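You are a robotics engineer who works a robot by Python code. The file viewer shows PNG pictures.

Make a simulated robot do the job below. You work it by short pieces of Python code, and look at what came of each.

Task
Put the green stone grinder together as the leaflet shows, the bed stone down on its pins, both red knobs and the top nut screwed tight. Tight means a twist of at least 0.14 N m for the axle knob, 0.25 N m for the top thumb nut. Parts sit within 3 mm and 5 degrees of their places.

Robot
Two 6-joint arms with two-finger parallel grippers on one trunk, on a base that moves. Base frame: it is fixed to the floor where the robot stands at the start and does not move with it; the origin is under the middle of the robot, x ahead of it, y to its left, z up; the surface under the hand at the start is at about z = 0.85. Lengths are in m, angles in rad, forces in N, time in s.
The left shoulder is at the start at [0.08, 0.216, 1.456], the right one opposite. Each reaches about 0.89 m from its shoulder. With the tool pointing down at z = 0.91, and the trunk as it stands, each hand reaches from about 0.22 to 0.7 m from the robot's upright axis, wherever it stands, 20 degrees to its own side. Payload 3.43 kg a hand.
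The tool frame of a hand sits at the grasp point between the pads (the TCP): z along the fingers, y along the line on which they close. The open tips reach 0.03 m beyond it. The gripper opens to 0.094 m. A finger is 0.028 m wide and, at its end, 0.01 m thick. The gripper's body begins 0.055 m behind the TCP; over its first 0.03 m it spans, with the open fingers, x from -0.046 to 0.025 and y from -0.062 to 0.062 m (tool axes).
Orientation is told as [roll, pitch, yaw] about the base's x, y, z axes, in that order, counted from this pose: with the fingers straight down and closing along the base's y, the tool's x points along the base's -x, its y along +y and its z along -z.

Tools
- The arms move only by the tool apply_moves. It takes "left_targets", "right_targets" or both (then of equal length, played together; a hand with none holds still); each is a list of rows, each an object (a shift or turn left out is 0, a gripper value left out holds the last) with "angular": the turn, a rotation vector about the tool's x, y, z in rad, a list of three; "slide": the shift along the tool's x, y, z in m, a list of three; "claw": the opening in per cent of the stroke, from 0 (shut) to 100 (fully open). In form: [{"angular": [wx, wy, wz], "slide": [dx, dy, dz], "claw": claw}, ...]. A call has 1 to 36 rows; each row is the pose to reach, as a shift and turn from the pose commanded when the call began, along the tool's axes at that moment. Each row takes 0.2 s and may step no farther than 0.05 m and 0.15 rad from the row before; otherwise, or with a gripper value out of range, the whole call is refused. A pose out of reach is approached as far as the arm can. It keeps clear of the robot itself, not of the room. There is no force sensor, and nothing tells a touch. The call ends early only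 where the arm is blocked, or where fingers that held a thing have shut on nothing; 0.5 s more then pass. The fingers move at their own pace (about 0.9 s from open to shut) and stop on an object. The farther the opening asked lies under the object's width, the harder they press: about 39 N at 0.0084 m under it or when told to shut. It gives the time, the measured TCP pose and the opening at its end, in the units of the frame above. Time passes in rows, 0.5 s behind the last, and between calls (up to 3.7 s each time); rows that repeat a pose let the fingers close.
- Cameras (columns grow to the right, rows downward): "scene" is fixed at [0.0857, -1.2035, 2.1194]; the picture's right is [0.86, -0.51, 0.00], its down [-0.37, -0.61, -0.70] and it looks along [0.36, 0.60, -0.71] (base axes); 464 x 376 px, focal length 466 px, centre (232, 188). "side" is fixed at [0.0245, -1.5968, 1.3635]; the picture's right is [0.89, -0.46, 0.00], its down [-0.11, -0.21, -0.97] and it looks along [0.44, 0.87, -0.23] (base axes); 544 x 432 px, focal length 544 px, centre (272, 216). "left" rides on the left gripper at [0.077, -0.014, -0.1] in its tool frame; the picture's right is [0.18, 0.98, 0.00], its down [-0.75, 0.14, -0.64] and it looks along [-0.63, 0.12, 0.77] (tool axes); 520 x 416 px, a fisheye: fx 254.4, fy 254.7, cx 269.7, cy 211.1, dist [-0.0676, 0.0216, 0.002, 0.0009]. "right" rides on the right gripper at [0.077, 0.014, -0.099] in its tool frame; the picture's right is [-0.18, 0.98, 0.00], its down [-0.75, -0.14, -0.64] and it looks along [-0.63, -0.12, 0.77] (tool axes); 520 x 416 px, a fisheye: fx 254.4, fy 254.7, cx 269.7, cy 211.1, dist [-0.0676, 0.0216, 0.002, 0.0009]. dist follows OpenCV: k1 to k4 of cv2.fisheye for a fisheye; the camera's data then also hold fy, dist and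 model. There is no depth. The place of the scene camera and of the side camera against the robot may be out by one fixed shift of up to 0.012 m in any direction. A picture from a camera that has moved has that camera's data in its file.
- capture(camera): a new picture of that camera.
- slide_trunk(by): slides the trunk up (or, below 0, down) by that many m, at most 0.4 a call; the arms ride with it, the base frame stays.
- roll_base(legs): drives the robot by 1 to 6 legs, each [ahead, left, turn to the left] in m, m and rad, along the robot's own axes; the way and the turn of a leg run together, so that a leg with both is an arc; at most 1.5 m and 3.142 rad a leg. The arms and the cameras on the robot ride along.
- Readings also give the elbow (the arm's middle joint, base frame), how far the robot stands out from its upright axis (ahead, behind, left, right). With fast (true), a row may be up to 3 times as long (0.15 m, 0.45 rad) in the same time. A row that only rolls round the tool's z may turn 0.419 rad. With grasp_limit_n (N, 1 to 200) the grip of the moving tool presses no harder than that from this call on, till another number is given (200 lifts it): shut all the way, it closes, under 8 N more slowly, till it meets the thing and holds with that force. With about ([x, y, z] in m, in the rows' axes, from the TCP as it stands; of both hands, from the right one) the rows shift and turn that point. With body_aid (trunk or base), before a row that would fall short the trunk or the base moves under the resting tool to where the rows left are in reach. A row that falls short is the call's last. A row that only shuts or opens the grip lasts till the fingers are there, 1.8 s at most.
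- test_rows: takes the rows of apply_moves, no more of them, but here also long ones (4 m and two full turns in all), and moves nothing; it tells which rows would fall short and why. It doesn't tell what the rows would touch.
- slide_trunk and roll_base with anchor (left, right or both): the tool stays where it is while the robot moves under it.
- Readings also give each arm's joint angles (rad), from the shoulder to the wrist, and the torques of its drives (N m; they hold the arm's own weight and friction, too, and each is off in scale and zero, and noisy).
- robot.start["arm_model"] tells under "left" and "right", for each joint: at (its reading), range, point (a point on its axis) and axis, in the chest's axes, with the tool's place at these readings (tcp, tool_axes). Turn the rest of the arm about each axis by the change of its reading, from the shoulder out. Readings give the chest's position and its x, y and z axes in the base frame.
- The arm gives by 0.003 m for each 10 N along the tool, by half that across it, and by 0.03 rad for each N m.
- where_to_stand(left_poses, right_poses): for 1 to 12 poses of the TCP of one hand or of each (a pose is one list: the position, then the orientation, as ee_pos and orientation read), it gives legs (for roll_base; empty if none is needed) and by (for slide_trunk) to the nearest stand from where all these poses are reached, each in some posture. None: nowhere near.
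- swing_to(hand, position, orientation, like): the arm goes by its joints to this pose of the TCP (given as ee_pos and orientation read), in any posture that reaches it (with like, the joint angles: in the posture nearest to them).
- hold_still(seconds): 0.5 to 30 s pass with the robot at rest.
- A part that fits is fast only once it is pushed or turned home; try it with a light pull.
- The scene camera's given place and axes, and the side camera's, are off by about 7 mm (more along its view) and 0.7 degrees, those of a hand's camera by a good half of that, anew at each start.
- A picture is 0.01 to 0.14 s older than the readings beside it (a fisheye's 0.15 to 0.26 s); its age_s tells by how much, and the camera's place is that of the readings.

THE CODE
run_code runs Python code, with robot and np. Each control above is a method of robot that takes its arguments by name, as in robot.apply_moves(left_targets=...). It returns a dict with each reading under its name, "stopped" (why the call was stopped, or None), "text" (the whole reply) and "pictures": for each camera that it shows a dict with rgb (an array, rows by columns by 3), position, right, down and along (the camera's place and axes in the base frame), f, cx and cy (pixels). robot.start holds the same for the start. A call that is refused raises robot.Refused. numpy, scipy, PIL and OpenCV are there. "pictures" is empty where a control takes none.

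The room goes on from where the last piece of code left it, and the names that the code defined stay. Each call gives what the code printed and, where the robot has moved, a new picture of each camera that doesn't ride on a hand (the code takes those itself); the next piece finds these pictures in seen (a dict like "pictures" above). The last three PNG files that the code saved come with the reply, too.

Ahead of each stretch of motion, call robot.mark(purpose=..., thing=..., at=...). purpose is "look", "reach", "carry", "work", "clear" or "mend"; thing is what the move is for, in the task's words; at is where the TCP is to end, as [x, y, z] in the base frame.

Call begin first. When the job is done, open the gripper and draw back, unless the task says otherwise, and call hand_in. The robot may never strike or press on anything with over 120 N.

Request:
begin()

```text
The code runs in /workdir/runs/start0.
clock: 0.0
left_ee_pos: [0.5414, 0.0294, 0.9999]
left_orientation: [-0.001, 0.0, 0.001]
left_opening: 0.0939
left_joint angles: [-0.382, 0.428, 0.0, 1.459, 0.0, -1.887, 0.382]
left_joint torques: [0.25, 17.69, -0.84, 8.96, -0.32, -0.14, -0.19]
left_elbow: [0.2527, 0.147, 1.1428]
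right_ee_pos: [0.4599, -0.3359, 0.9997]
right_orientation: [0.0, 0.0, 0.0]
right_opening: 0.094
right_joint angles: [0.309, 0.162, 0.0, 1.845, 0.0, -2.007, -0.309]
right_joint torques: [1.6, 11.62, -0.68, 4.64, 0.02, -0.17, 0.18]
right_elbow: [0.173, -0.2452, 1.1039]
trunk travel left (down, up): [-0.787, 0.053]
robot x, y, heading: [-0.0003, -0.0038, 0.001]
stands out: [0.591, 0.332, 0.306, 0.399]
chest position: [0.0008, -0.0005, 1.4567]
chest axes: [[1.0, 0.0, -0.0002], [0.0, 1.0, 0.0001], [0.0002, -0.0001, 1.0]]
at 0 s; pictures: scene, side
```

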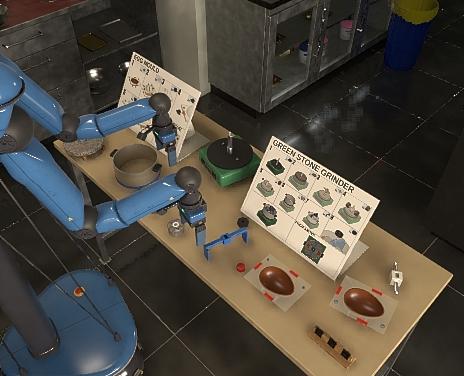

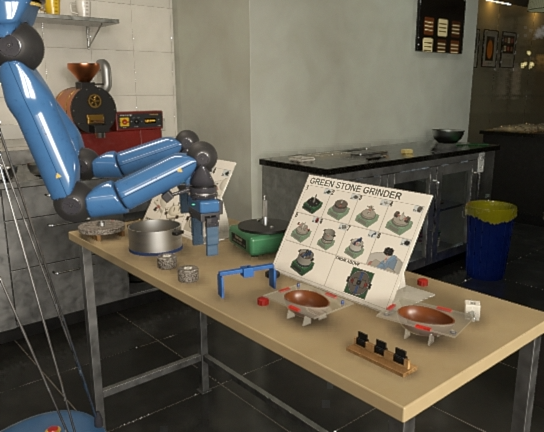

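```python
from PIL import Image
import cv2, json
print(robot.start.keys())
print(robot.start['arm_model'])
P={}
for c in ['scene','side','left','right']:
    r=robot.capture(camera=c)
    P[c]=r['pictures'][c]
    print(c,{k:v for k,v in P[c].items() if k!='rgb'})
def save(p,name,s=2,box=None):
    a=p['rgb'] if isinstance(p,dict) else p
    im=Image.fromarray(np.asarray(a).astype(np.uint8))
    if box: im=im.crop(box)
    im=im.resize((int(im.width*s),int(im.height*s)),Image.LANCZOS)
    im.save(name)
save(P['left'],'l.png');save(P['right'],'r.png');save(P['scene'],'s.png',3)
```

```text
dict_keys(['stopped', 'text', 'clock', 'left_ee_pos', 'left_orientation', 'left_opening', 'left_joint angles', 'left_joint torques', 'left_elbow', 'right_ee_pos', 'right_orientation', 'right_opening', 'right_joint angles', 'right_joint torques', 'right_elbow', 'trunk travel left (down, up)', 'robot x, y, heading', 'stands out', 'chest position', 'chest axes', 'pictures', 'arm_model'])
{'left': {'at': [-0.38188, 0.4283, 0.0, 1.45875, 0.0, -1.88705, 0.38188], 'range': [[-1.8675, 1.8675], [-1.15192, 2.16421], [0.0, 0.0], [0.03491, 2.56563], [-2.86234, 2.86234], [-2.00713, 2.00713], [-3.00197, 3.00197]], 'point': [[0.0796, 0.2157, 0.1021], [0.0797, 0.2157, 0.0002], [0.1216, 0.1989, -0.0987], [0.2506, 0.1471, -0.3141], [0.351, 0.1068, -0.3176], [0.5414, 0.0303, -0.2504], [0.5414, 0.0303, -0.3204]], 'axis': [[-0.0002, 0.0001, 1.0], [-0.3727, -0.928, 0.0], [0.0, 0.0, 0.0], [-0.3727, -0.928, 0.0], [-0.8819, 0.3542, -0.3112], [-0.3727, -0.928, -0.0001], [-0.0002, 0.0, 1.0]], 'slides': [False, False, False, False, False, False, False], 'tcp': [0.5414, 0.0303, -0.4554], 'tool_axes': [[-1.0, 0.0, -0.0002], [0.0, 1.0, 0.0], [0.0002, 0.0, -1.0]]}, 'right': {'at': [0.30945, 0.16266, 0.0, 1.84516, -0.00017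, -2.00783, -0.30945], 'range': [[-1.8675, 1.8675], [-1.15192, 2.16421], [0.0, 0.0], [0.03491, 2.56563], [-2.86234, 2.86234], [-2.00713, 2.00713], [-3.00197, 3.00197]], 'point': [[0.0796, -0.2155, 0.1021], [0.0797, -0.2155, 0.0002], [0.0965, -0.2209, -0.107], [0.1705, -0.2446, -0.3514], [0.2731, -0.2774, -0.3419], [0.4594, -0.337, -0.2504], [0.4594, -0.337, -0.3204]], 'axis': [[0.0002, -0.0001, -1.0], [-0.3046, -0.9525, 0.0], [0.0, 0.0, 0.0], [-0.3046, -0.9525, 0.0], [0.8628, -0.2759, 0.4236], [-0.3046, -0.9525, 0.0001], [0.0003, -0.0002, -1.0]], 'slides': [False, False, False, False, False, False, False], 'tcp': [0.4594, -0.337, -0.4554], 'tool_axes': [[-1.0, 0.0001, -0.0003], [0.0001, 1.0, -0.0002], [0.0003, -0.0002, -1.0]]}}
scene {'position': array([ 0.0857, -1.2035,  2.1194]), 'right': array([ 0.858 , -0.5137,  0.    ]), 'down': array([-0.3653, -0.6101, -0.703 ]), 'along': array([ 0.3611,  0.6032, -0.7111]), 'f': 465.9, 'cx': 232.0, 'cy': 188.0, 'age_s': 0.109}
side {'position': array([ 0.0245, -1.5968,  1.3635]), 'right': array([ 0.8902, -0.4556,  0.    ]), 'down': array([-0.1069, -0.2089, -0.9721]), 'along': array([ 0.4429,  0.8653, -0.2347]), 'f': 544.4, 'cx': 272.0, 'cy': 216.0, 'age_s': 0.121}
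left {'position': array([0.464 , 0.0153, 1.0997]), 'right': array([-1.841e-01,  9.829e-01, -8.000e-04]), 'down': array([0.7544, 0.1419, 0.6409]), 'along': array([ 0.6301,  0.1173, -0.7676]), 'f': 254.4, 'cx': 269.7, 'cy': 211.1, 'fy': 254.7, 'dist': array([-0.0676,  0.0216,  0.002 ,  0.0009]), 'model': 'fisheye', 'age_s': 0.206}
right {'position': array([ 0.3839, -0.3229,  1.0985]), 'right': array([ 0.1844,  0.9829, -0.0018]), 'down': array([ 0.7545, -0.1404,  0.6412]), 'along': array([ 0.6299, -0.1196, -0.7674]), 'f': 254.4, 'cx': 269.7, 'cy': 211.1, 'fy': 254.7, 'dist': array([-0.0676,  0.0216,  0.002 ,  0.0009]), 'model': 'fisheye', 'age_s': 0.233}
at 0 s; pictures: l.png, r.png, s.png
```

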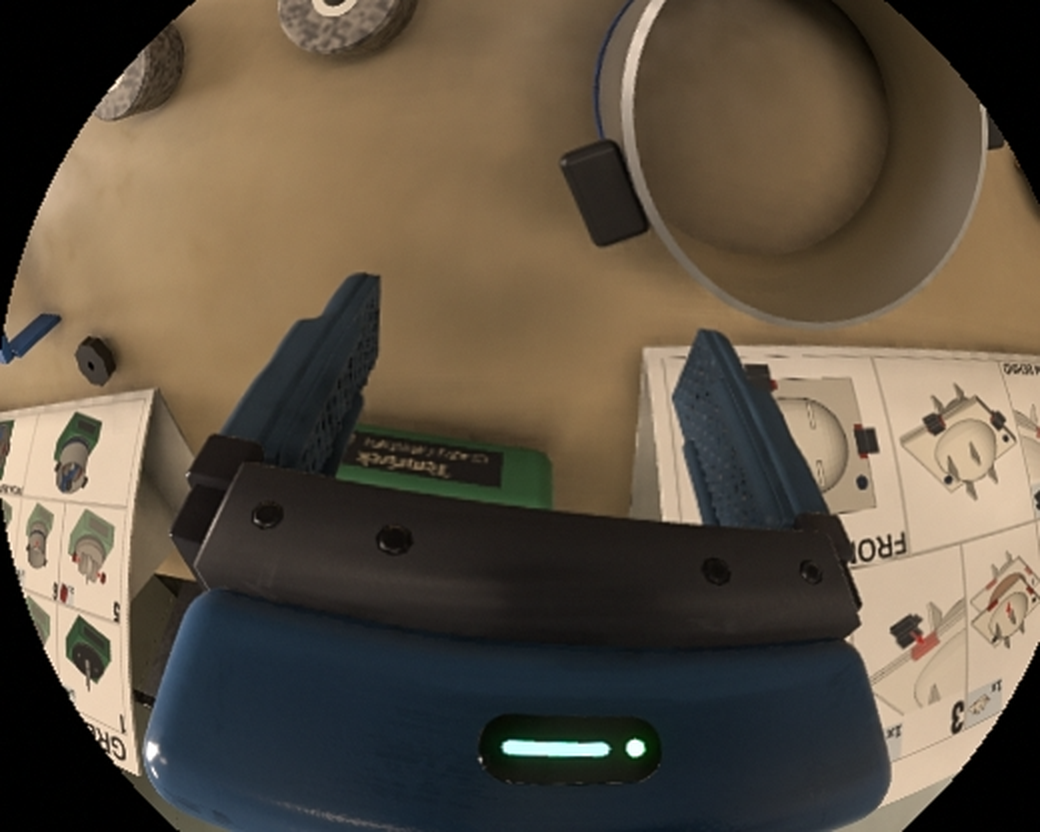

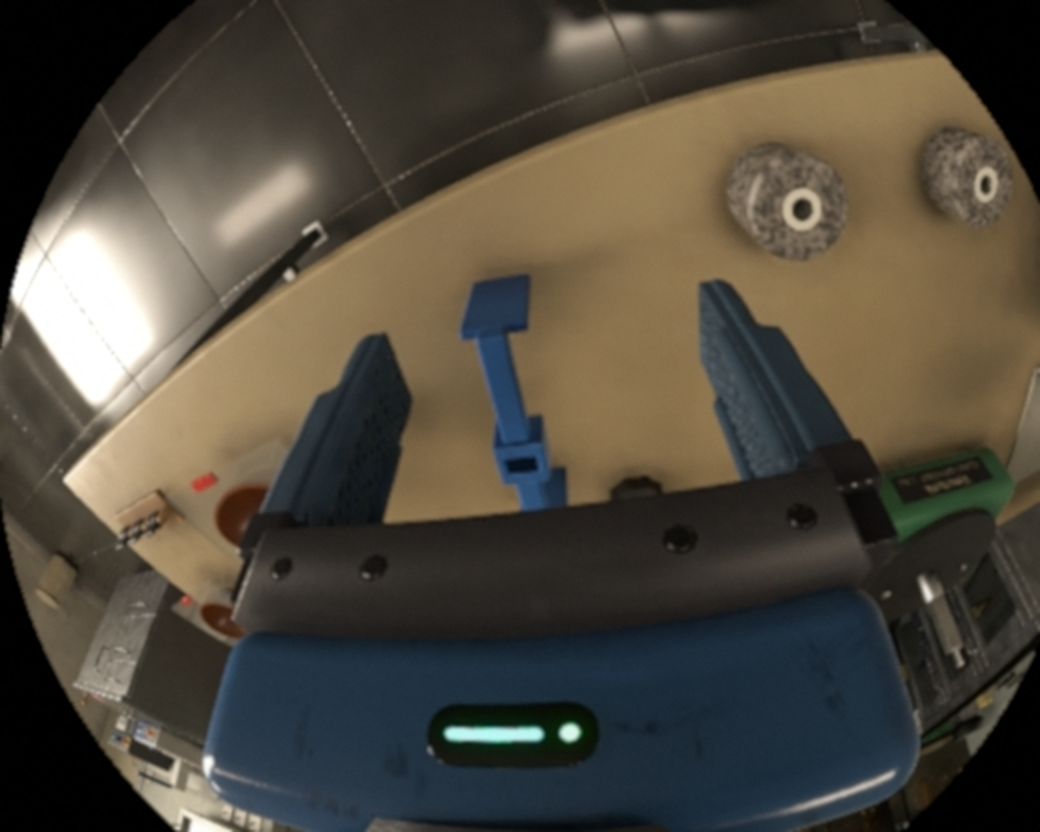

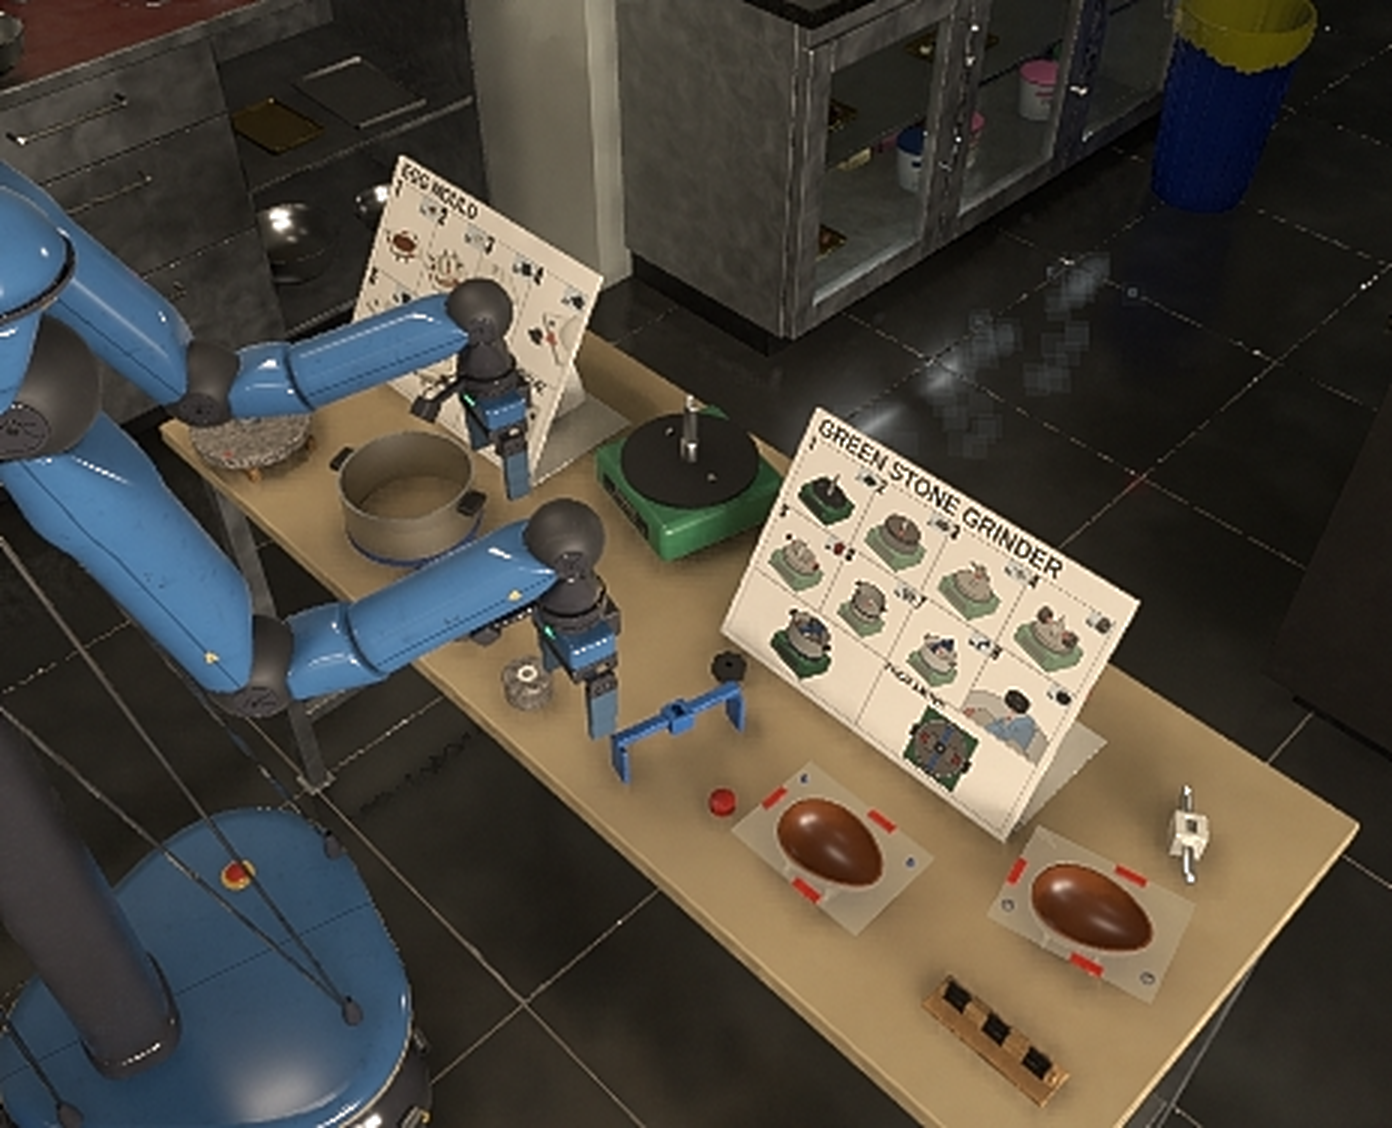

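```python
save(P['side'],'a.png',7,(265,165,445,325))
save(P['scene'],'b.png',8,(235,130,385,285))
save(P['side'],'c.png',3,(60,150,544,432))
```

```text
at 0 s; pictures: a.png, b.png, c.png
```

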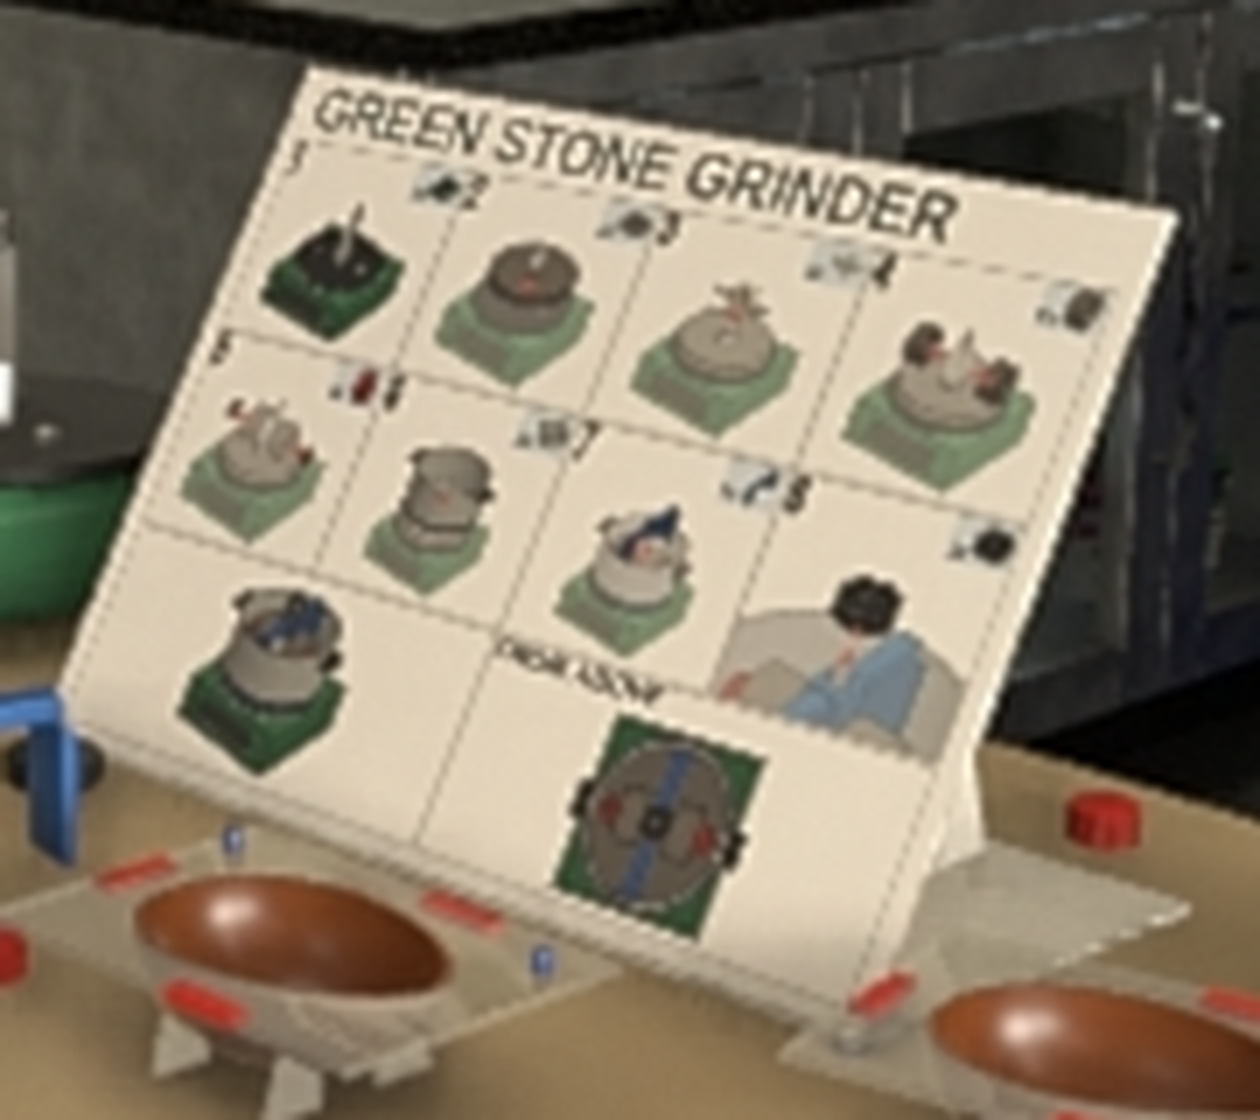

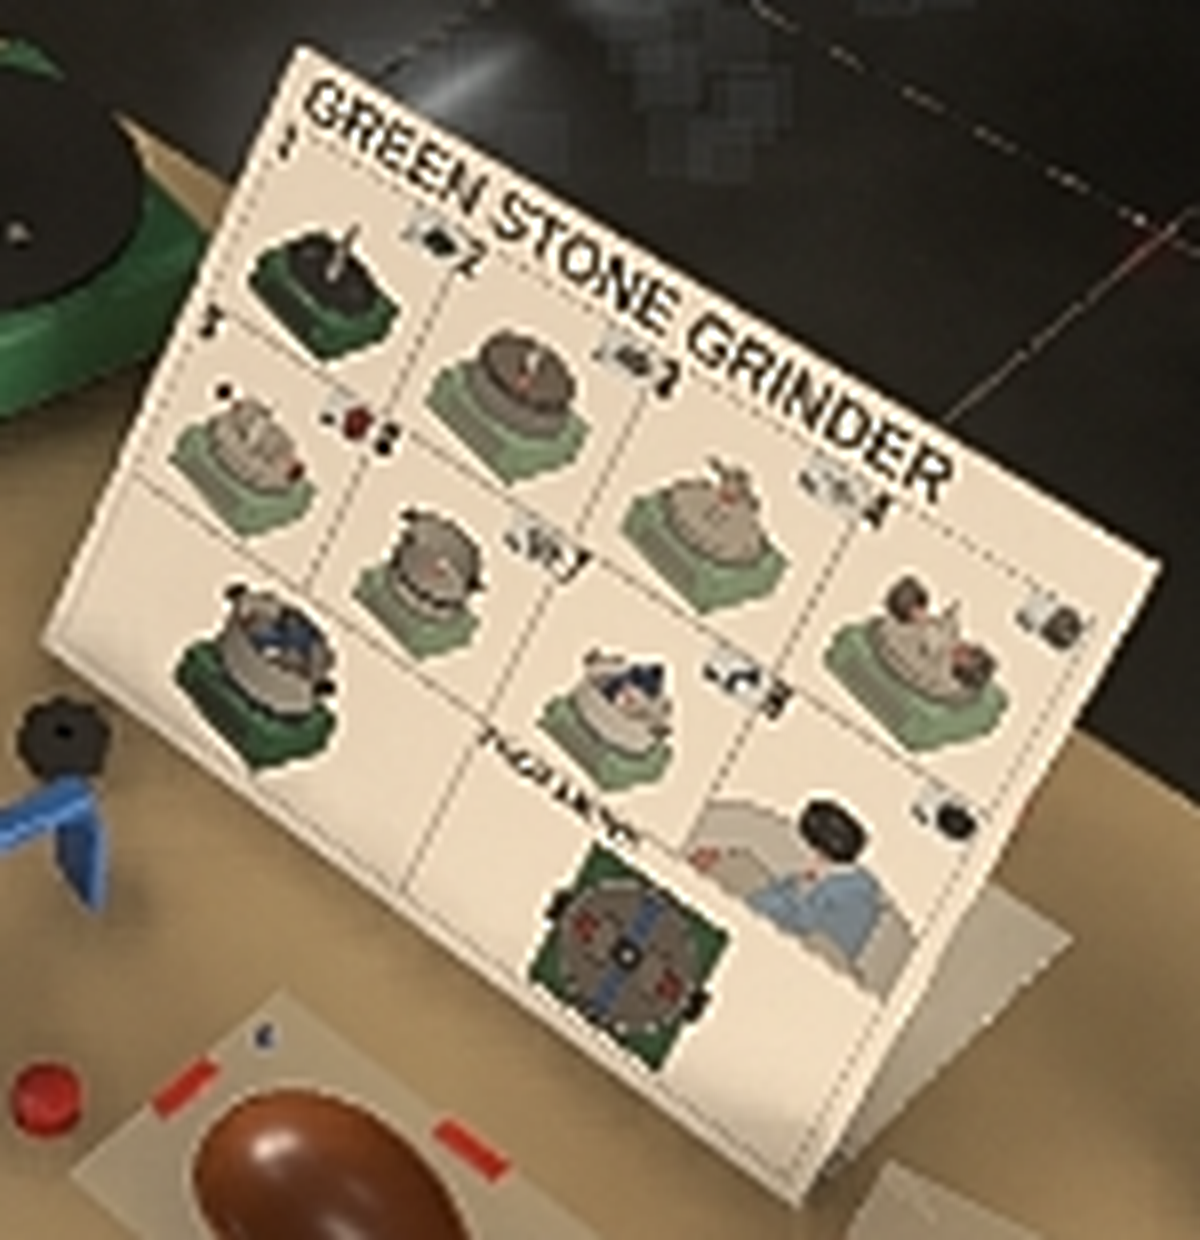

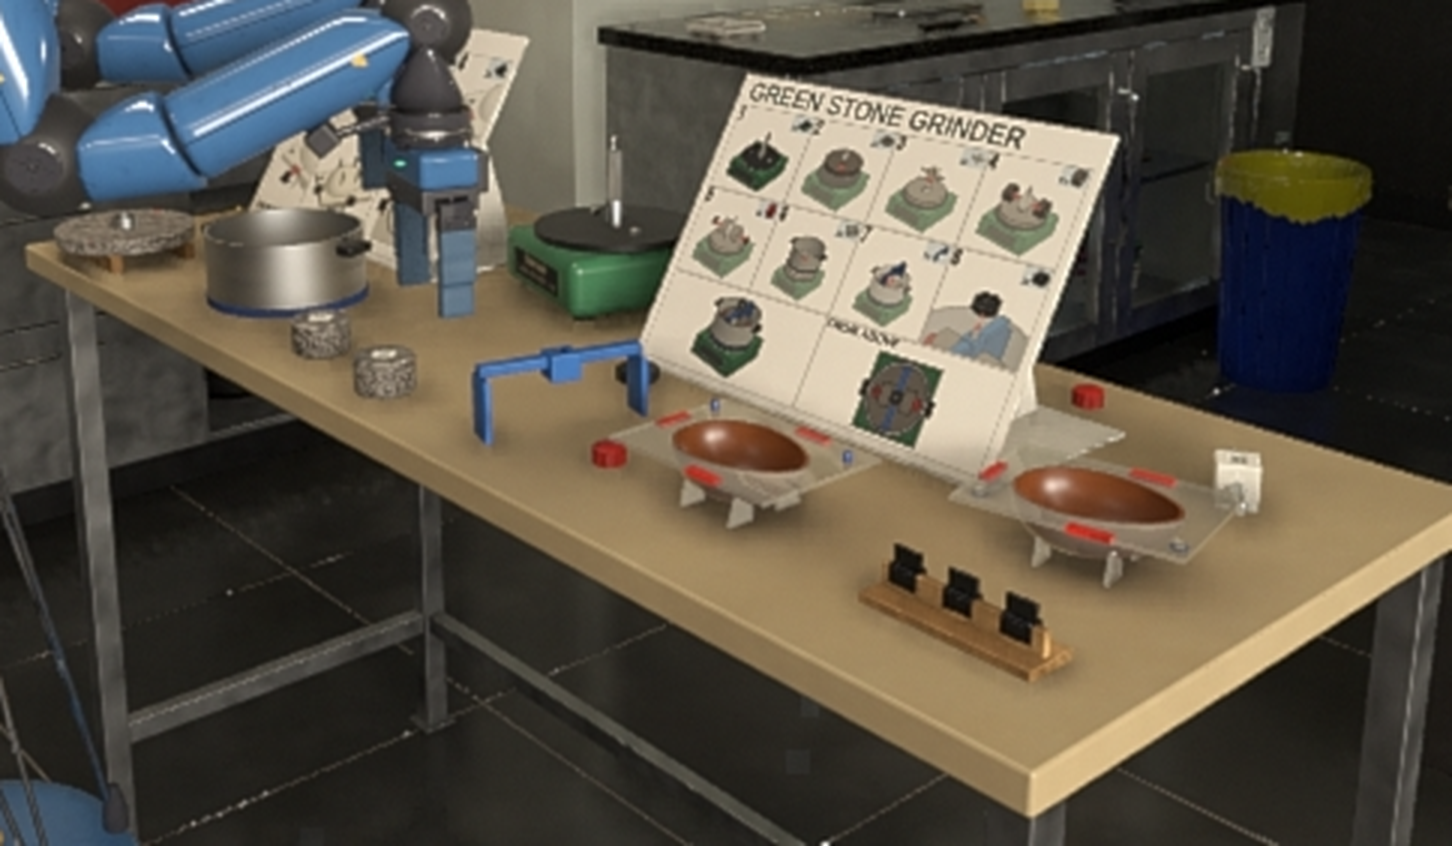

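```python
from scipy.spatial.transform import Rotation as Rot
from scipy.optimize import least_squares
np.set_printoptions(precision=4,suppress=True,linewidth=150)
def ray(p,u,v):
    x=(u-p['cx'])/p['f']; y=(v-p['cy'])/p.get('fy',p['f'])
    if p.get('model')=='fisheye':
        td=np.hypot(x,y); k=p['dist']; t=td
        for i in range(20):
            t=t-(t*(1+k[0]*t**2+k[1]*t**4+k[2]*t**6+k[3]*t**8)-td)/(1+3*k[0]*t**2+5*k[1]*t**4+7*k[2]*t**6+9*k[3]*t**8)
        s=np.sin(t)/max(td,1e-9); d=np.array([x*s,y*s,np.cos(t)])
    else: d=np.array([x,y,1.])
    d=d[0]*p['right']+d[1]*p['down']+d[2]*p['along']
    return np.array(p['position'],float),d/np.linalg.norm(d)
def proj(p,X):
    X=np.asarray(X,float); D=X-p['position']
    x=D@p['right'];y=D@p['down'];z=D@p['along']
    if p.get('model')=='fisheye':
        r=np.hypot(x,y); t=np.arctan2(r,z);k=p['dist']
        td=t*(1+k[0]*t**2+k[1]*t**4+k[2]*t**6+k[3]*t**8); s=td/np.maximum(r,1e-12)
        return np.stack([p['cx']+p['f']*x*s,p['cy']+p['fy']*y*s],-1)
    return np.stack([p['cx']+p['f']*x/z,p['cy']+p.get('fy',p['f'])*y/z],-1)
def onz(p,u,v,z):
    o,d=ray(p,u,v); return o+d*(z-o[2])/d[2]
def tri(*obs):
    A=np.zeros((3,3));b=np.zeros(3);R=[]
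    for p,u,v in obs:
        o,d=ray(p,u,v);M=np.eye(3)-np.outer(d,d);A+=M;b+=M@o;R.append((o,M))
    X=np.linalg.solve(A,b)
    return X,[round(float(np.linalg.norm(M@(X-o))),4) for o,M in R]
from PIL import ImageDraw
def zoom(p,name,box,s=6,pts=None,grid=10):
    a=p['rgb'] if isinstance(p,dict) else p
    x0,y0,x1,y1=[int(b) for b in box]
    im=Image.fromarray(np.asarray(a).astype(np.uint8)).crop((x0,y0,x1,y1)).resize(((x1-x0)*s,(y1-y0)*s),Image.BICUBIC)
    d=ImageDraw.Draw(im)
    if grid:
        for x in range((x0//grid+1)*grid,x1,grid):
            X=(x-x0+.5)*s; d.line([X,0,X,8],fill=(0,255,255)); d.text((X+2,8),str(x),fill=(0,255,255))
        for y in range((y0//grid+1)*grid,y1,grid):
            Y=(y-y0+.5)*s; d.line([0,Y,8,Y],fill=(0,255,255)); d.text((10,Y-5),str(y),fill=(0,255,255))
    if pts is not None:
        for q in np.asarray(pts).reshape(-1,np.asarray(pts).shape[-1]):
            if len(q)==3: q=proj(p,q)
            X=(q[0]-x0+.5)*s;Y=(q[1]-y0+.5)*s
            d.ellipse([X-1.2,Y-1.2,X+1.2,Y+1.2],fill=(0,255,0))
    if name: im.save(name)
    return im
sc,sd=P['scene'],P['side']
S=lambda x,y:(sc,x/3-.5+1/6,y/3-.5+1/6)
D=lambda x,y:(sd,60+x/3-.5+1/6,150+y/3-.5+1/6)
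Lc=lambda x,y:(P['left'],x/2-.25,y/2-.25)
Rc=lambda x,y:(P['right'],x/2-.25,y/2-.25)
print('shaft top',tri(S(691,397),D(614,136)),tri(S(691,397),D(614,136),Rc(961,666)))
print('shaft bot',tri(S(690,457),D(615,226)))
print('pin1',tri(S(711,478),D(634,230)))
print('roller1',tri(S(527,674),D(385,350),Rc(802,209)))
print('roller2',tri(D(321,316),Rc(987,184),Lc(333,0)))
print('knob1',tri(S(722,799),D(609,447)))
print('hub',tri(S(1191,825),D(1239,457)))
print('scraper',tri(S(678,708),D(562,350),Rc(521,464)))
print('nut',tri(S(729,664),Lc(93,362)))
print('table corner',tri(S(1358,823),D(1452+35,490)), tri(S(161,428),D(27,245)))
print('knob2',onz(*D(1088,390),0.865))
print('bed',onz(*D(124,222),0.89),onz(*S(248,430),0.89))
print('drum',tri(S(405,476),D(285,229)))
print('leaf',tri(S(819,407),D(748,74)),tri(S(1139,601),D(1118,135)),tri(S(722,632),D(640,341)),tri(S(1004,840),D(972,483)))
print('leaf2',tri(S(603,276),D(528,38)),onz(*S(535,486),0.85))
zoom(sc,'a.png',(185,115,275,200),12)
zoom(sd,'b.png',(215,185,305,265),12)
zoom(sd,'c.png',(65,205,205,290),9)
```

```text
shaft top (array([0.8063, 0.0017, 1.005 ]), [0.0069, 0.0069]) (array([ 0.7996, -0.0116,  1.0151]), [0.0079, 0.0092, 0.006])
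shaft bot (array([0.8081, 0.006 , 0.9004]), [0.008, 0.008])
pin1 (array([ 0.8034, -0.0531,  0.9102]), [0.0068, 0.0068])
roller1 (array([ 0.4634, -0.2015,  0.8702]), [0.0078, 0.0107, 0.0049])
roller2 (array([ 0.4383, -0.0798,  0.8784]), [0.0122, 0.0075, 0.0061])
knob1 (array([ 0.5785, -0.4476,  0.8418]), [0.0071, 0.0071])
hub (array([ 0.9772, -0.7493,  0.869 ]), [0.0064, 0.0064])
scraper (array([ 0.5727, -0.3647,  0.9057]), [0.0098, 0.0086, 0.0049])
nut (array([ 0.6648, -0.3035,  0.8669]), [0.0046, 0.0046])
table corner (array([ 1.1601, -0.8309,  0.8365]), [0.0083, 0.0083]) (array([0.2345, 0.5304, 0.823 ]), [0.0119, 0.0119])
knob2 [ 0.9921 -0.5736  0.865 ]
bed [0.3329 0.3199 0.89  ] [0.3165 0.3775 0.89  ]
drum (array([0.4711, 0.1653, 0.9002]), [0.0104, 0.0104])
leaf (array([ 0.8634, -0.191 ,  1.098 ]), [0.006, 0.006]) (array([ 0.9609, -0.6128,  1.1013]), [0.0057, 0.0057]) (array([ 0.7054, -0.2488,  0.8555]), [0.0111, 0.0111]) (array([ 0.8054, -0.6477,  0.8427]), [0.0018, 0.0018])
leaf2 (array([0.78  , 0.1793, 1.094 ]), [0.0076, 0.0076]) [0.6195 0.1148 0.85  ]
at 0 s; pictures: a.png, b.png, c.png
```

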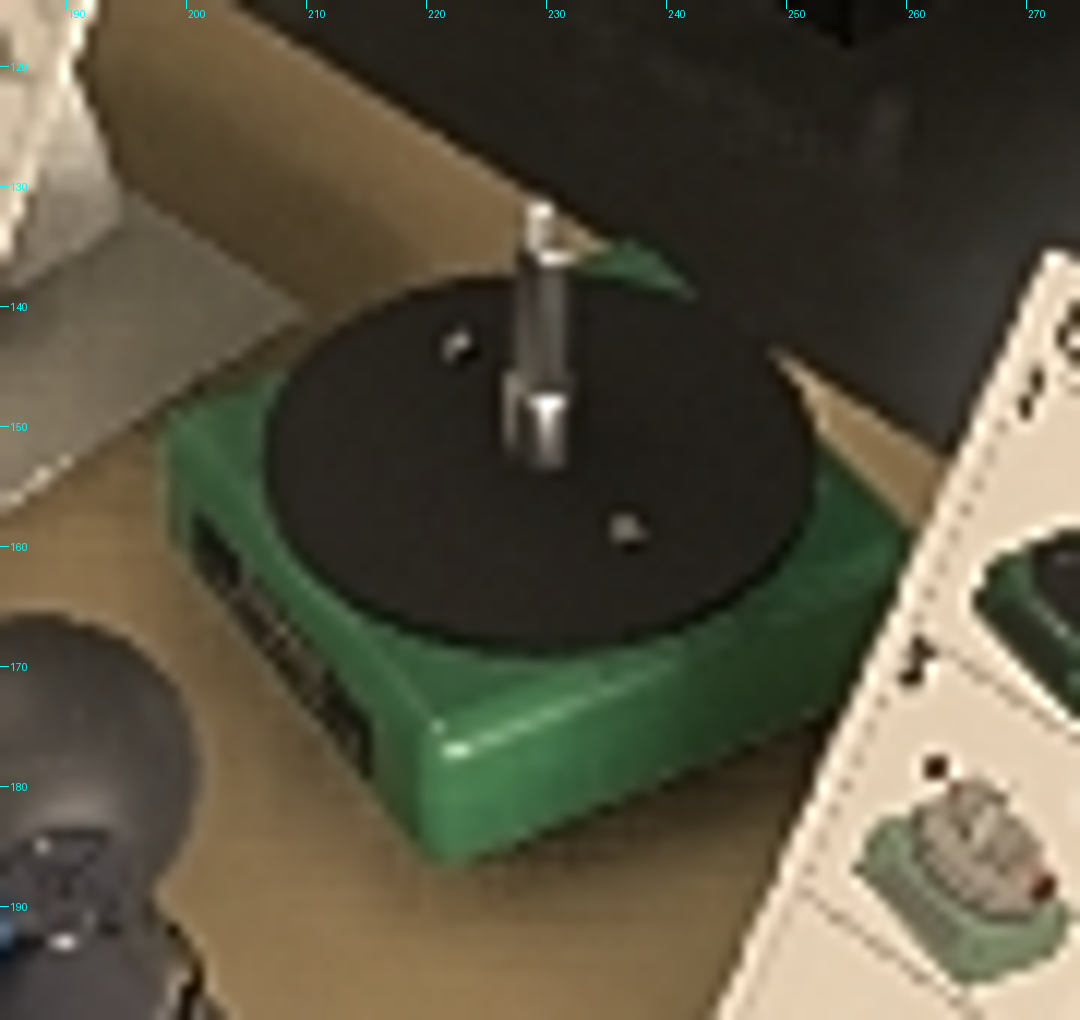

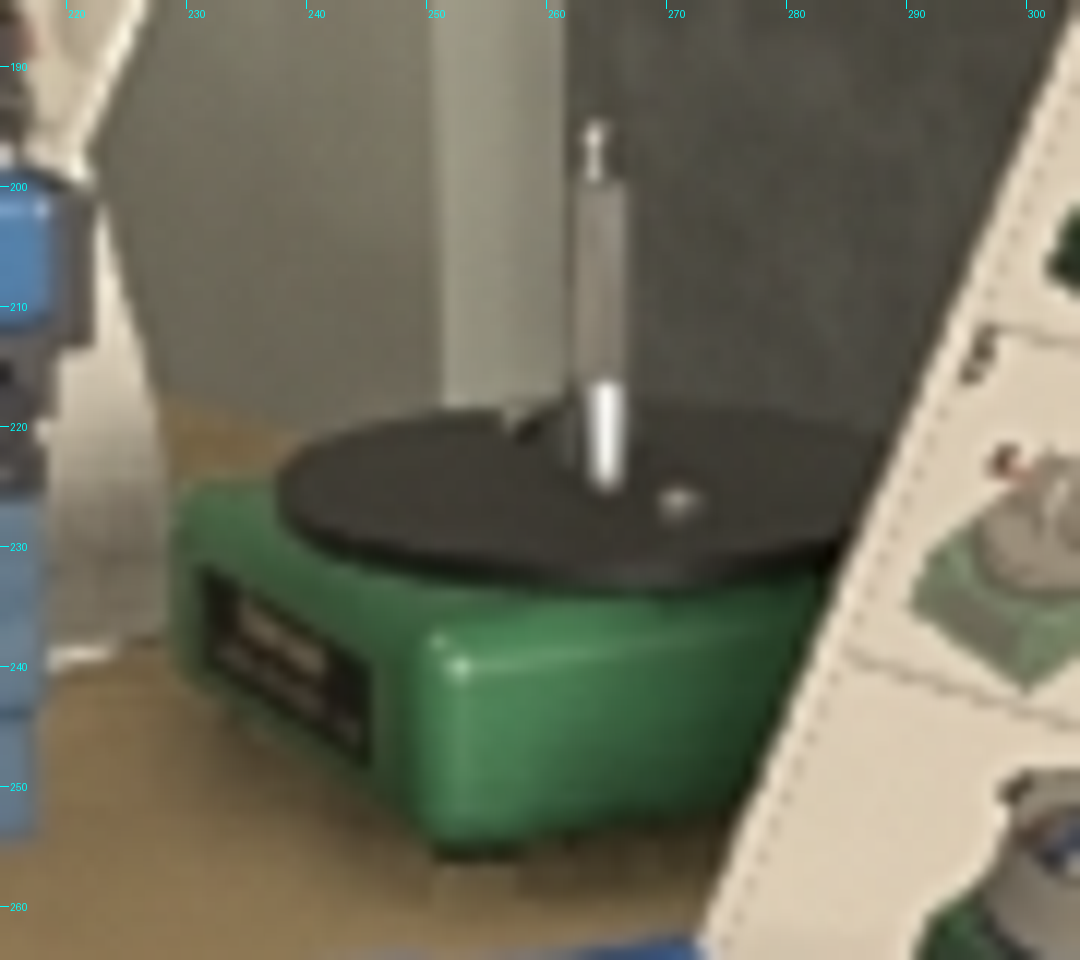

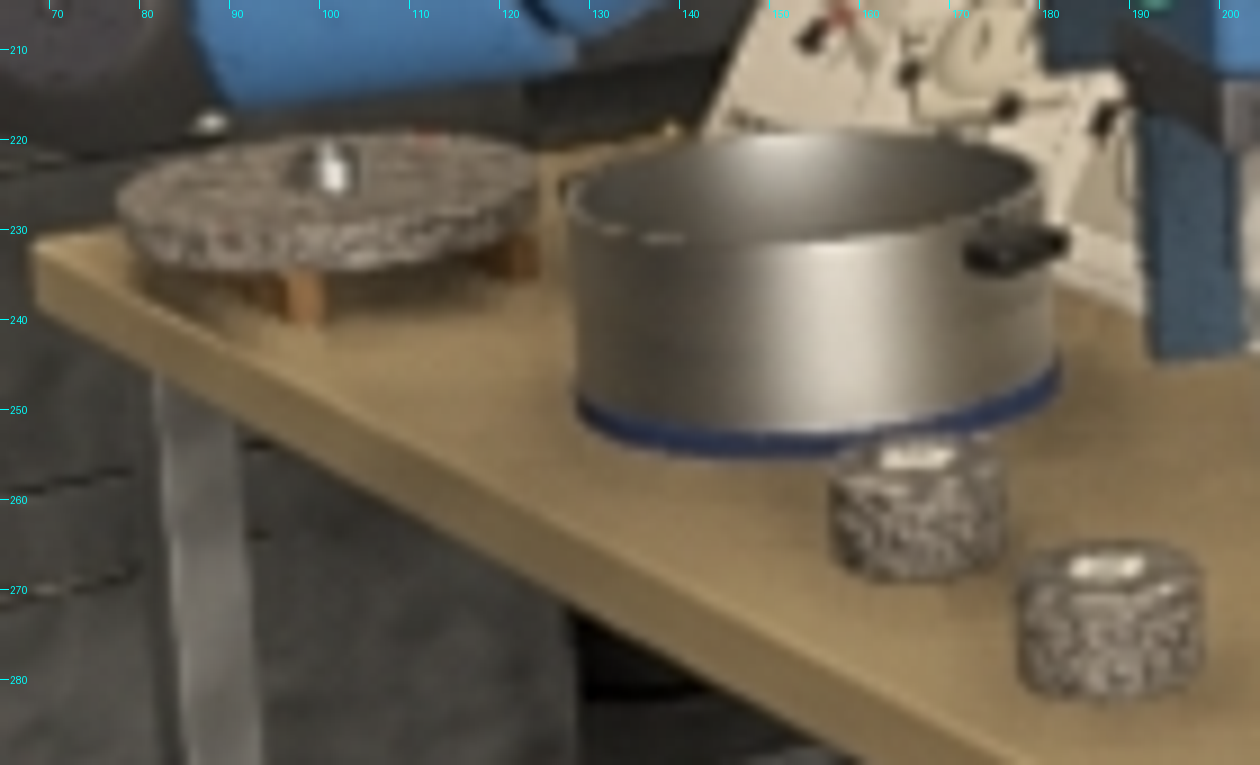

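```python
zoom(sd,'a.png',(145,120,245,265),8)
zoom(sc,'b.png',(125,85,225,255),7)
a=zoom(sc,None,(378,255,418,300),14);b=zoom(sd,None,(452,288,492,333),14);c=zoom(sd,None,(402,262,442,302),14);d=zoom(sd,None,(243,282,283,322),14)
def mont(ims,name,cols=2):
    w=max(i.width for i in ims);h=max(i.height for i in ims);rows=(len(ims)+cols-1)//cols
    M=Image.new('RGB',(w*cols,h*rows))
    for k,i in enumerate(ims): M.paste(i,((k%cols)*w,(k//cols)*h))
    M.save(name)
mont([a,b,c,d],'c.png')
for z in (0.905,0.915):
    p1=onz(sc,222.6,143.2,z);p2=onz(sc,236.7,158.5,z);print(p1,p2,np.degrees(np.arctan2(*(p1-p2)[:2])))
print(onz(*Lc(362,425),0.855),onz(*Lc(540,449),0.855))
```

```text
[0.8008 0.0651 0.905 ] [ 0.8015 -0.0436  0.905 ] -0.36103906389321744
[0.7949 0.0547 0.915 ] [ 0.7956 -0.0532  0.915 ] -0.3610390638931999
[ 0.6886 -0.0627  0.855 ] [0.6869 0.0569 0.855 ]
at 0 s; pictures: a.png, b.png, c.png
```

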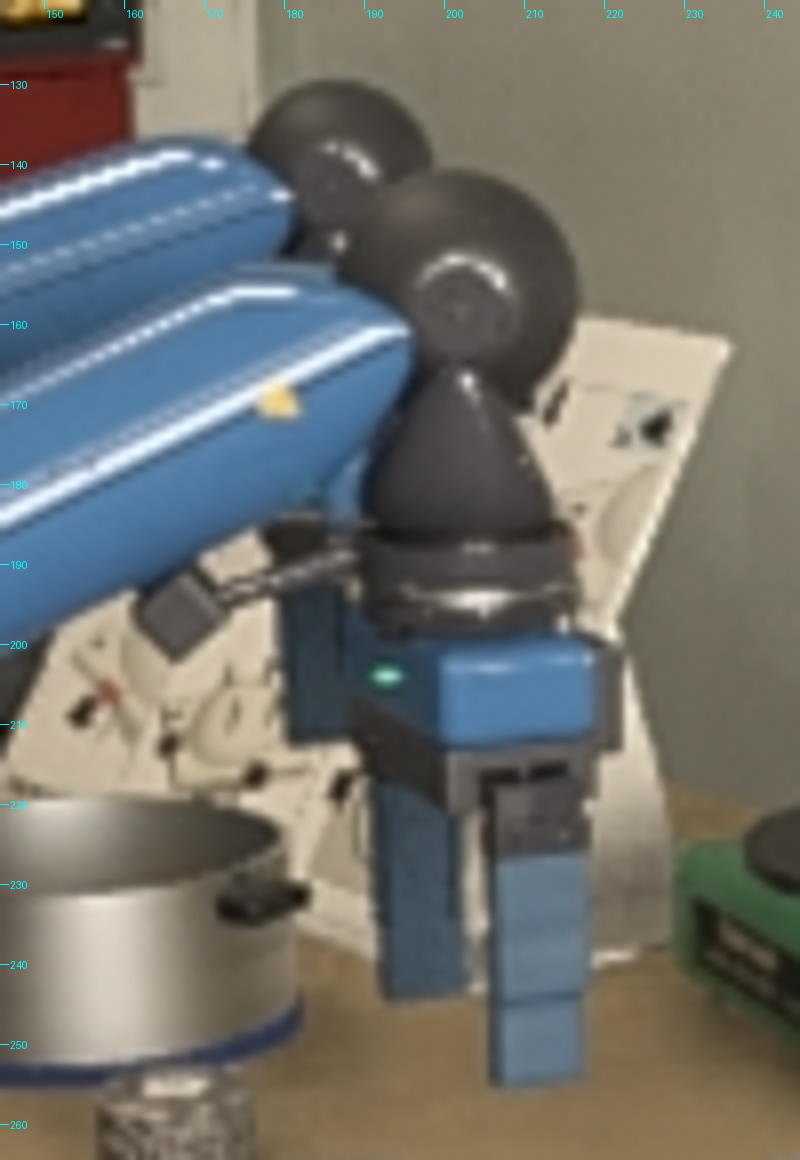

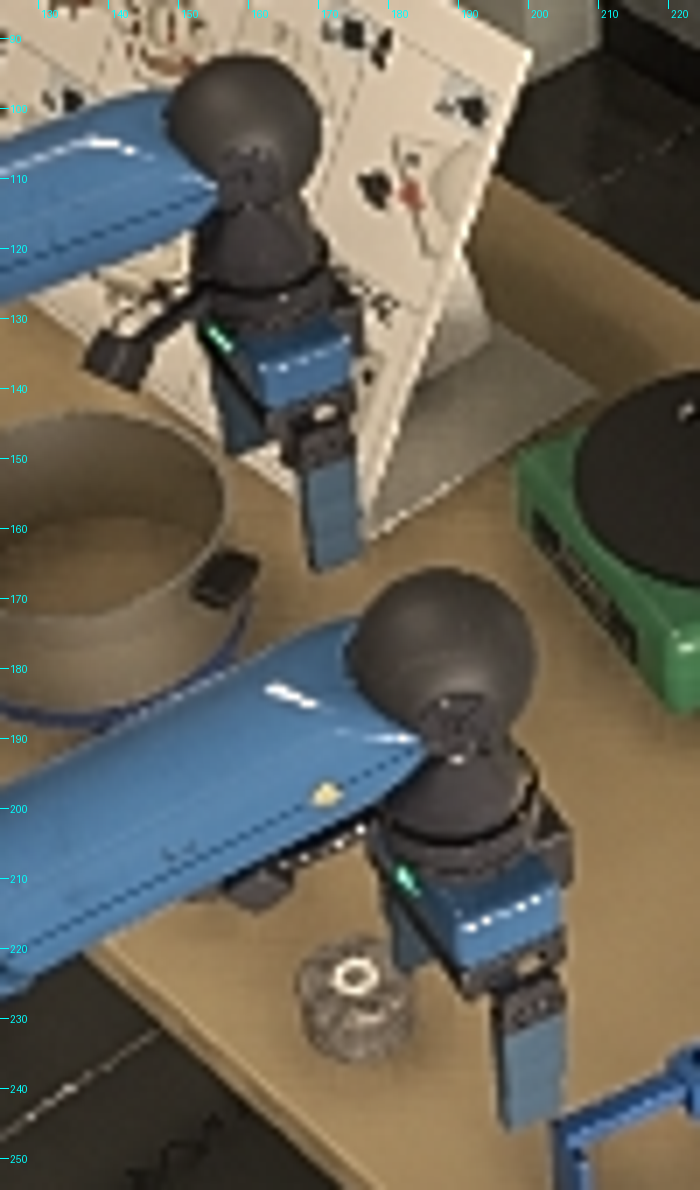

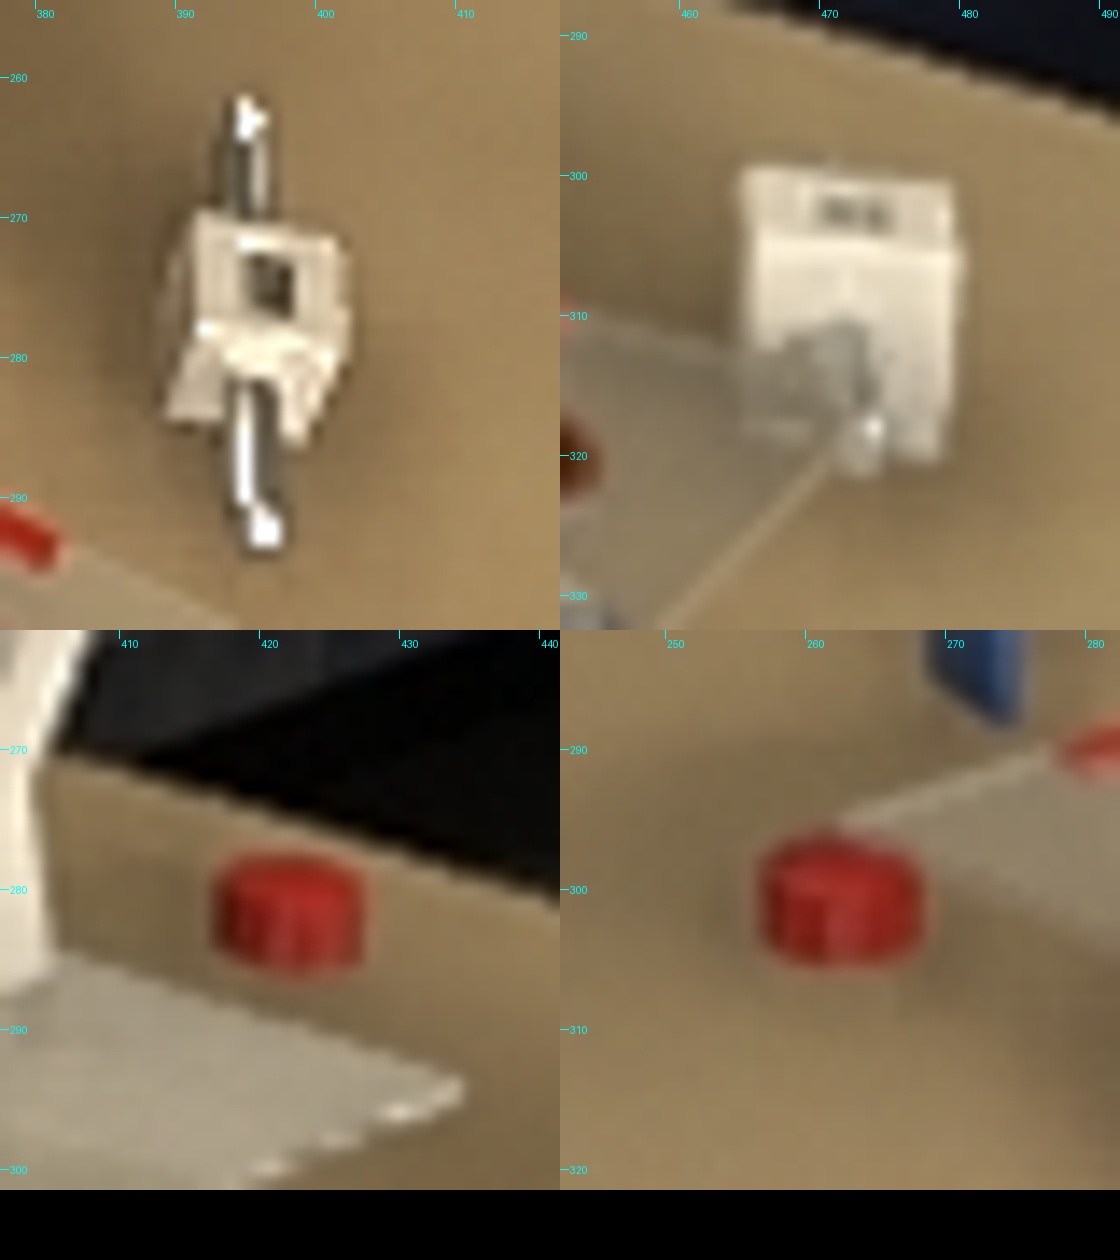

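```python
r=robot.capture(camera='left')
print({k:v for k,v in r.items() if k not in('pictures',)})
print(np.abs(r['pictures']['left']['rgb'].astype(float)-P['left']['rgb']).mean())
AM=robot.start['arm_model']
R0=np.diag([-1.,1,-1])
def rv(v): return Rot.from_rotvec(np.asarray(v,float)).as_matrix()
def Rx(a): return rv([np.radians(a),0,0])
def Ry(a): return rv([0,np.radians(a),0])
def Rz(a): return rv([0,0,np.radians(a)])
def o2R(o): return Rot.from_euler('xyz',o).as_matrix()@R0
def R2o(R): return Rot.from_matrix(R@R0).as_euler('xyz')
def fk(h,q):
    m=AM[h];R=np.eye(3);t=np.zeros(3);pts=[];axs=[]
    for i in range(7):
        a=np.array(m['axis'][i]);p=np.array(m['point'][i])
        pts.append(R@p+t);axs.append(R@a)
        if np.linalg.norm(a)<.5: continue
        Ri=rv(a/np.linalg.norm(a)*(q[i]-m['at'][i]))
        t=t+R@(p-Ri@p);R=R@Ri
    return R@np.array(m['tcp'])+t,R@np.array(m['tool_axes']).T,np.array(pts),np.array(axs)
for h in('left','right'):
    print(fk(h,[0]*7))
import inspect
print([m for m in dir(robot) if not m.startswith('_')])
```

```text
{'stopped': None, 'text': 'taken', 'taken': ''}
2.7463187253451675
(array([ 0.0797,  0.2157, -0.8848]), array([[-1.    ,  0.0001,  0.0002],
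       [ 0.0001,  1.    , -0.0001],
       [-0.0002, -0.0001, -1.    ]]), array([[ 0.0796,  0.2157,  0.1021],
       [ 0.0797,  0.2157,  0.0002],
       [ 0.0797,  0.2157, -0.1085],
       [ 0.1167,  0.2157, -0.3622],
       [ 0.0797,  0.2157, -0.4639],
       [ 0.0797,  0.2157, -0.6798],
       [ 0.0797,  0.2157, -0.7498]]), array([[-0.0002,  0.0001,  1.    ],
       [-0.    , -1.    ,  0.0001],
       [ 0.    ,  0.    ,  0.    ],
       [-0.    , -1.    ,  0.0001],
       [-0.0002,  0.0001,  1.    ],
       [-0.0001, -1.    ,  0.0001],
       [-0.0002,  0.0001,  1.    ]]))
(array([ 0.08  , -0.2156, -0.8848]), array([[-1.    ,  0.0002,  0.0003],
       [ 0.0002,  1.    , -0.    ],
       [-0.0003, -0.    , -1.    ]]), array([[ 0.0796, -0.2155,  0.1021],
       [ 0.0797, -0.2155,  0.0002],
       [ 0.0797, -0.2155, -0.1084],
       [ 0.1168, -0.2156, -0.3622],
       [ 0.0799, -0.2156, -0.4638],
       [ 0.08  , -0.2156, -0.6798],
       [ 0.08  , -0.2156, -0.7498]]), array([[ 0.0002, -0.0001, -1.    ],
       [-0.0001, -1.    ,  0.0001],
       [ 0.    ,  0.    ,  0.    ],
       [-0.0001, -1.    ,  0.0001],
       [ 0.0004, -0.0001, -1.    ],
       [-0.0001, -1.    ,  0.    ],
       [ 0.0003, -0.    , -1.    ]]))
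['Refused', 'start']
at 0 s; pictures: none, as the robot has not moved
```

```python
def adj(p,x):
    q=dict(p);R=rv(x[3:6])
    q['position']=p['position']+x[:3]
    for k in('right','down','along'): q[k]=R@p[k]
    return q
known=[((0.4605,-0.337,1.205),[('scene',187.5,179.2),('side',201.2,156.1)]),
((0.5414,0.03,1.205),[('scene',159.2,103.8),('side',187,141.4)]),
((0.4605-.014,-0.394,0.97),[('scene',197,246),('side',207,255)]),
((0.4605+.014,-0.394,0.97),[('side',217.5,254.3)]),
((0.5414-.014,-0.027,0.97),[('scene',169.3,166.3)]),
((0.5414+.014,-0.027,0.97),[('scene',176,164)]),
((0.4605+.014,-0.29,0.97),[('side',202.5,243.6)])]
nm={id(P[k]):k for k in P}
cv=lambda *o:[(nm[id(a)],u,v) for a,u,v in o]
unk={'shafttop':cv((sc,229.3,131.8),(sd,264,195),Rc(961,666)),
'pin1':cv((sc,236.7,158.3),(sd,271,225.9),Rc(886,594)),
'pin2':cv((sc,222.6,143),(sd,257.5,219),Rc(963,567)),
'roller1':cv((sc,175.2,223.9),(sd,187.5,267.5),Rc(802,209)),
'roller2':cv((sd,166.5,255.3),Rc(987,184),Lc(333,-3)),
'knob1':cv(S(722,799),(sd,262.3,298.5)),
'hub':cv((sc,396.4,274.7),(sd,472.3,302.6)),
'scraper':cv(S(678,708),D(562,350),Rc(521,464)),
'nut':cv(S(729,664),Lc(93,362)),
'leafTL':cv(S(819,407),D(748,74)),'leafTR':cv(S(1139,601),D(1118,135)),
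'leafBL':cv(S(722,632),D(640,341),Lc(158,390)),
'eggTR':cv((sc,200,91.7),(sd,235.7,162.5)),
'eggBR':cv((sc,177.5,161.5),Lc(643,348),Rc(1036,370)),
'handle':cv((sc,156.5,166.5),(sd,177.3,231.5),Lc(603,193)),
'corner':cv(S(161,428),(sd,68.3,232))}
names=list(unk);cams=['scene','side','left','right']
X0=[tri(*[(P[c],u,v) for c,u,v in unk[n]])[0] for n in names]
def res(x):
    C={c:adj(P[c],x[6*i:6*i+6]) for i,c in enumerate(cams)};r=[]
    for i,c in enumerate(cams):
        r+=list(x[6*i:6*i+3]/(0.008 if i<2 else 0.0025))+list(x[6*i+3:6*i+6]/(0.01 if i<2 else 0.005))
    for X,ob in known:
        for c,u,v in ob: r+=list((proj(C[c],X)-[u,v])/0.6)
    for k,n in enumerate(names):
        for c,u,v in unk[n]: r+=list((proj(C[c],x[24+3*k:27+3*k])-[u,v])/(0.6 if c in cams[:2] else 1.0))
    return np.array(r)
s=least_squares(res,np.r_[np.zeros(24),np.ravel(X0)],loss='soft_l1')
print(s.x[:24].reshape(4,6),np.abs(s.fun).max(),s.fun.std())
for k,n in enumerate(names): print(n,s.x[24+3*k:27+3*k])
FC={c:s.x[6*i:6*i+6].copy() for i,c in enumerate(cams[:2])}
sc2,sd2=adj(sc,FC['scene']),adj(sd,FC['side'])
for z in(.88,.89,.90): print(onz(sd2,101,225.5,z),onz(sc2,83,141.5,z))
zoom(sc,'a.png',(50,115,120,170),14)
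zoom(sd,'b.png',(70,210,130,248),16)
```

```text
[[ 0.0039  0.0065  0.0007 -0.007   0.0014  0.0016]
 [-0.0021 -0.0003  0.0037  0.0062  0.0028  0.008 ]
 [ 0.0011  0.0017  0.0071 -0.0002 -0.0058 -0.0005]
 [-0.0003 -0.0003  0.0016 -0.0022 -0.0032  0.0037]] 6.5706955624662555 0.809332378511084
shafttop [ 0.7797 -0.0257  1.0257]
pin1 [ 0.7806 -0.076   0.9312]
pin2 [0.7804 0.0279 0.9318]
roller1 [ 0.4545 -0.2101  0.8826]
roller2 [ 0.433  -0.0786  0.8858]
knob1 [ 0.5632 -0.4608  0.8606]
hub [ 0.961  -0.7518  0.8808]
scraper [ 0.5637 -0.3667  0.9146]
nut [ 0.6668 -0.3083  0.8688]
leafTL [ 0.8403 -0.2111  1.1139]
leafTR [ 0.9435 -0.6188  1.113 ]
leafBL [ 0.6964 -0.2484  0.8567]
eggTR [0.7527 0.1444 1.1126]
eggBR [0.6105 0.107  0.849 ]
handle [0.5062 0.0484 0.9188]
corner [0.2187 0.4793 0.85  ]
[0.325  0.3997 0.88  ] [0.3216 0.3829 0.88  ]
[0.3188 0.3587 0.89  ] [0.3197 0.3702 0.89  ]
[0.3126 0.3178 0.9   ] [0.3178 0.3574 0.9   ]
at 0 s; pictures: a.png, b.png
```

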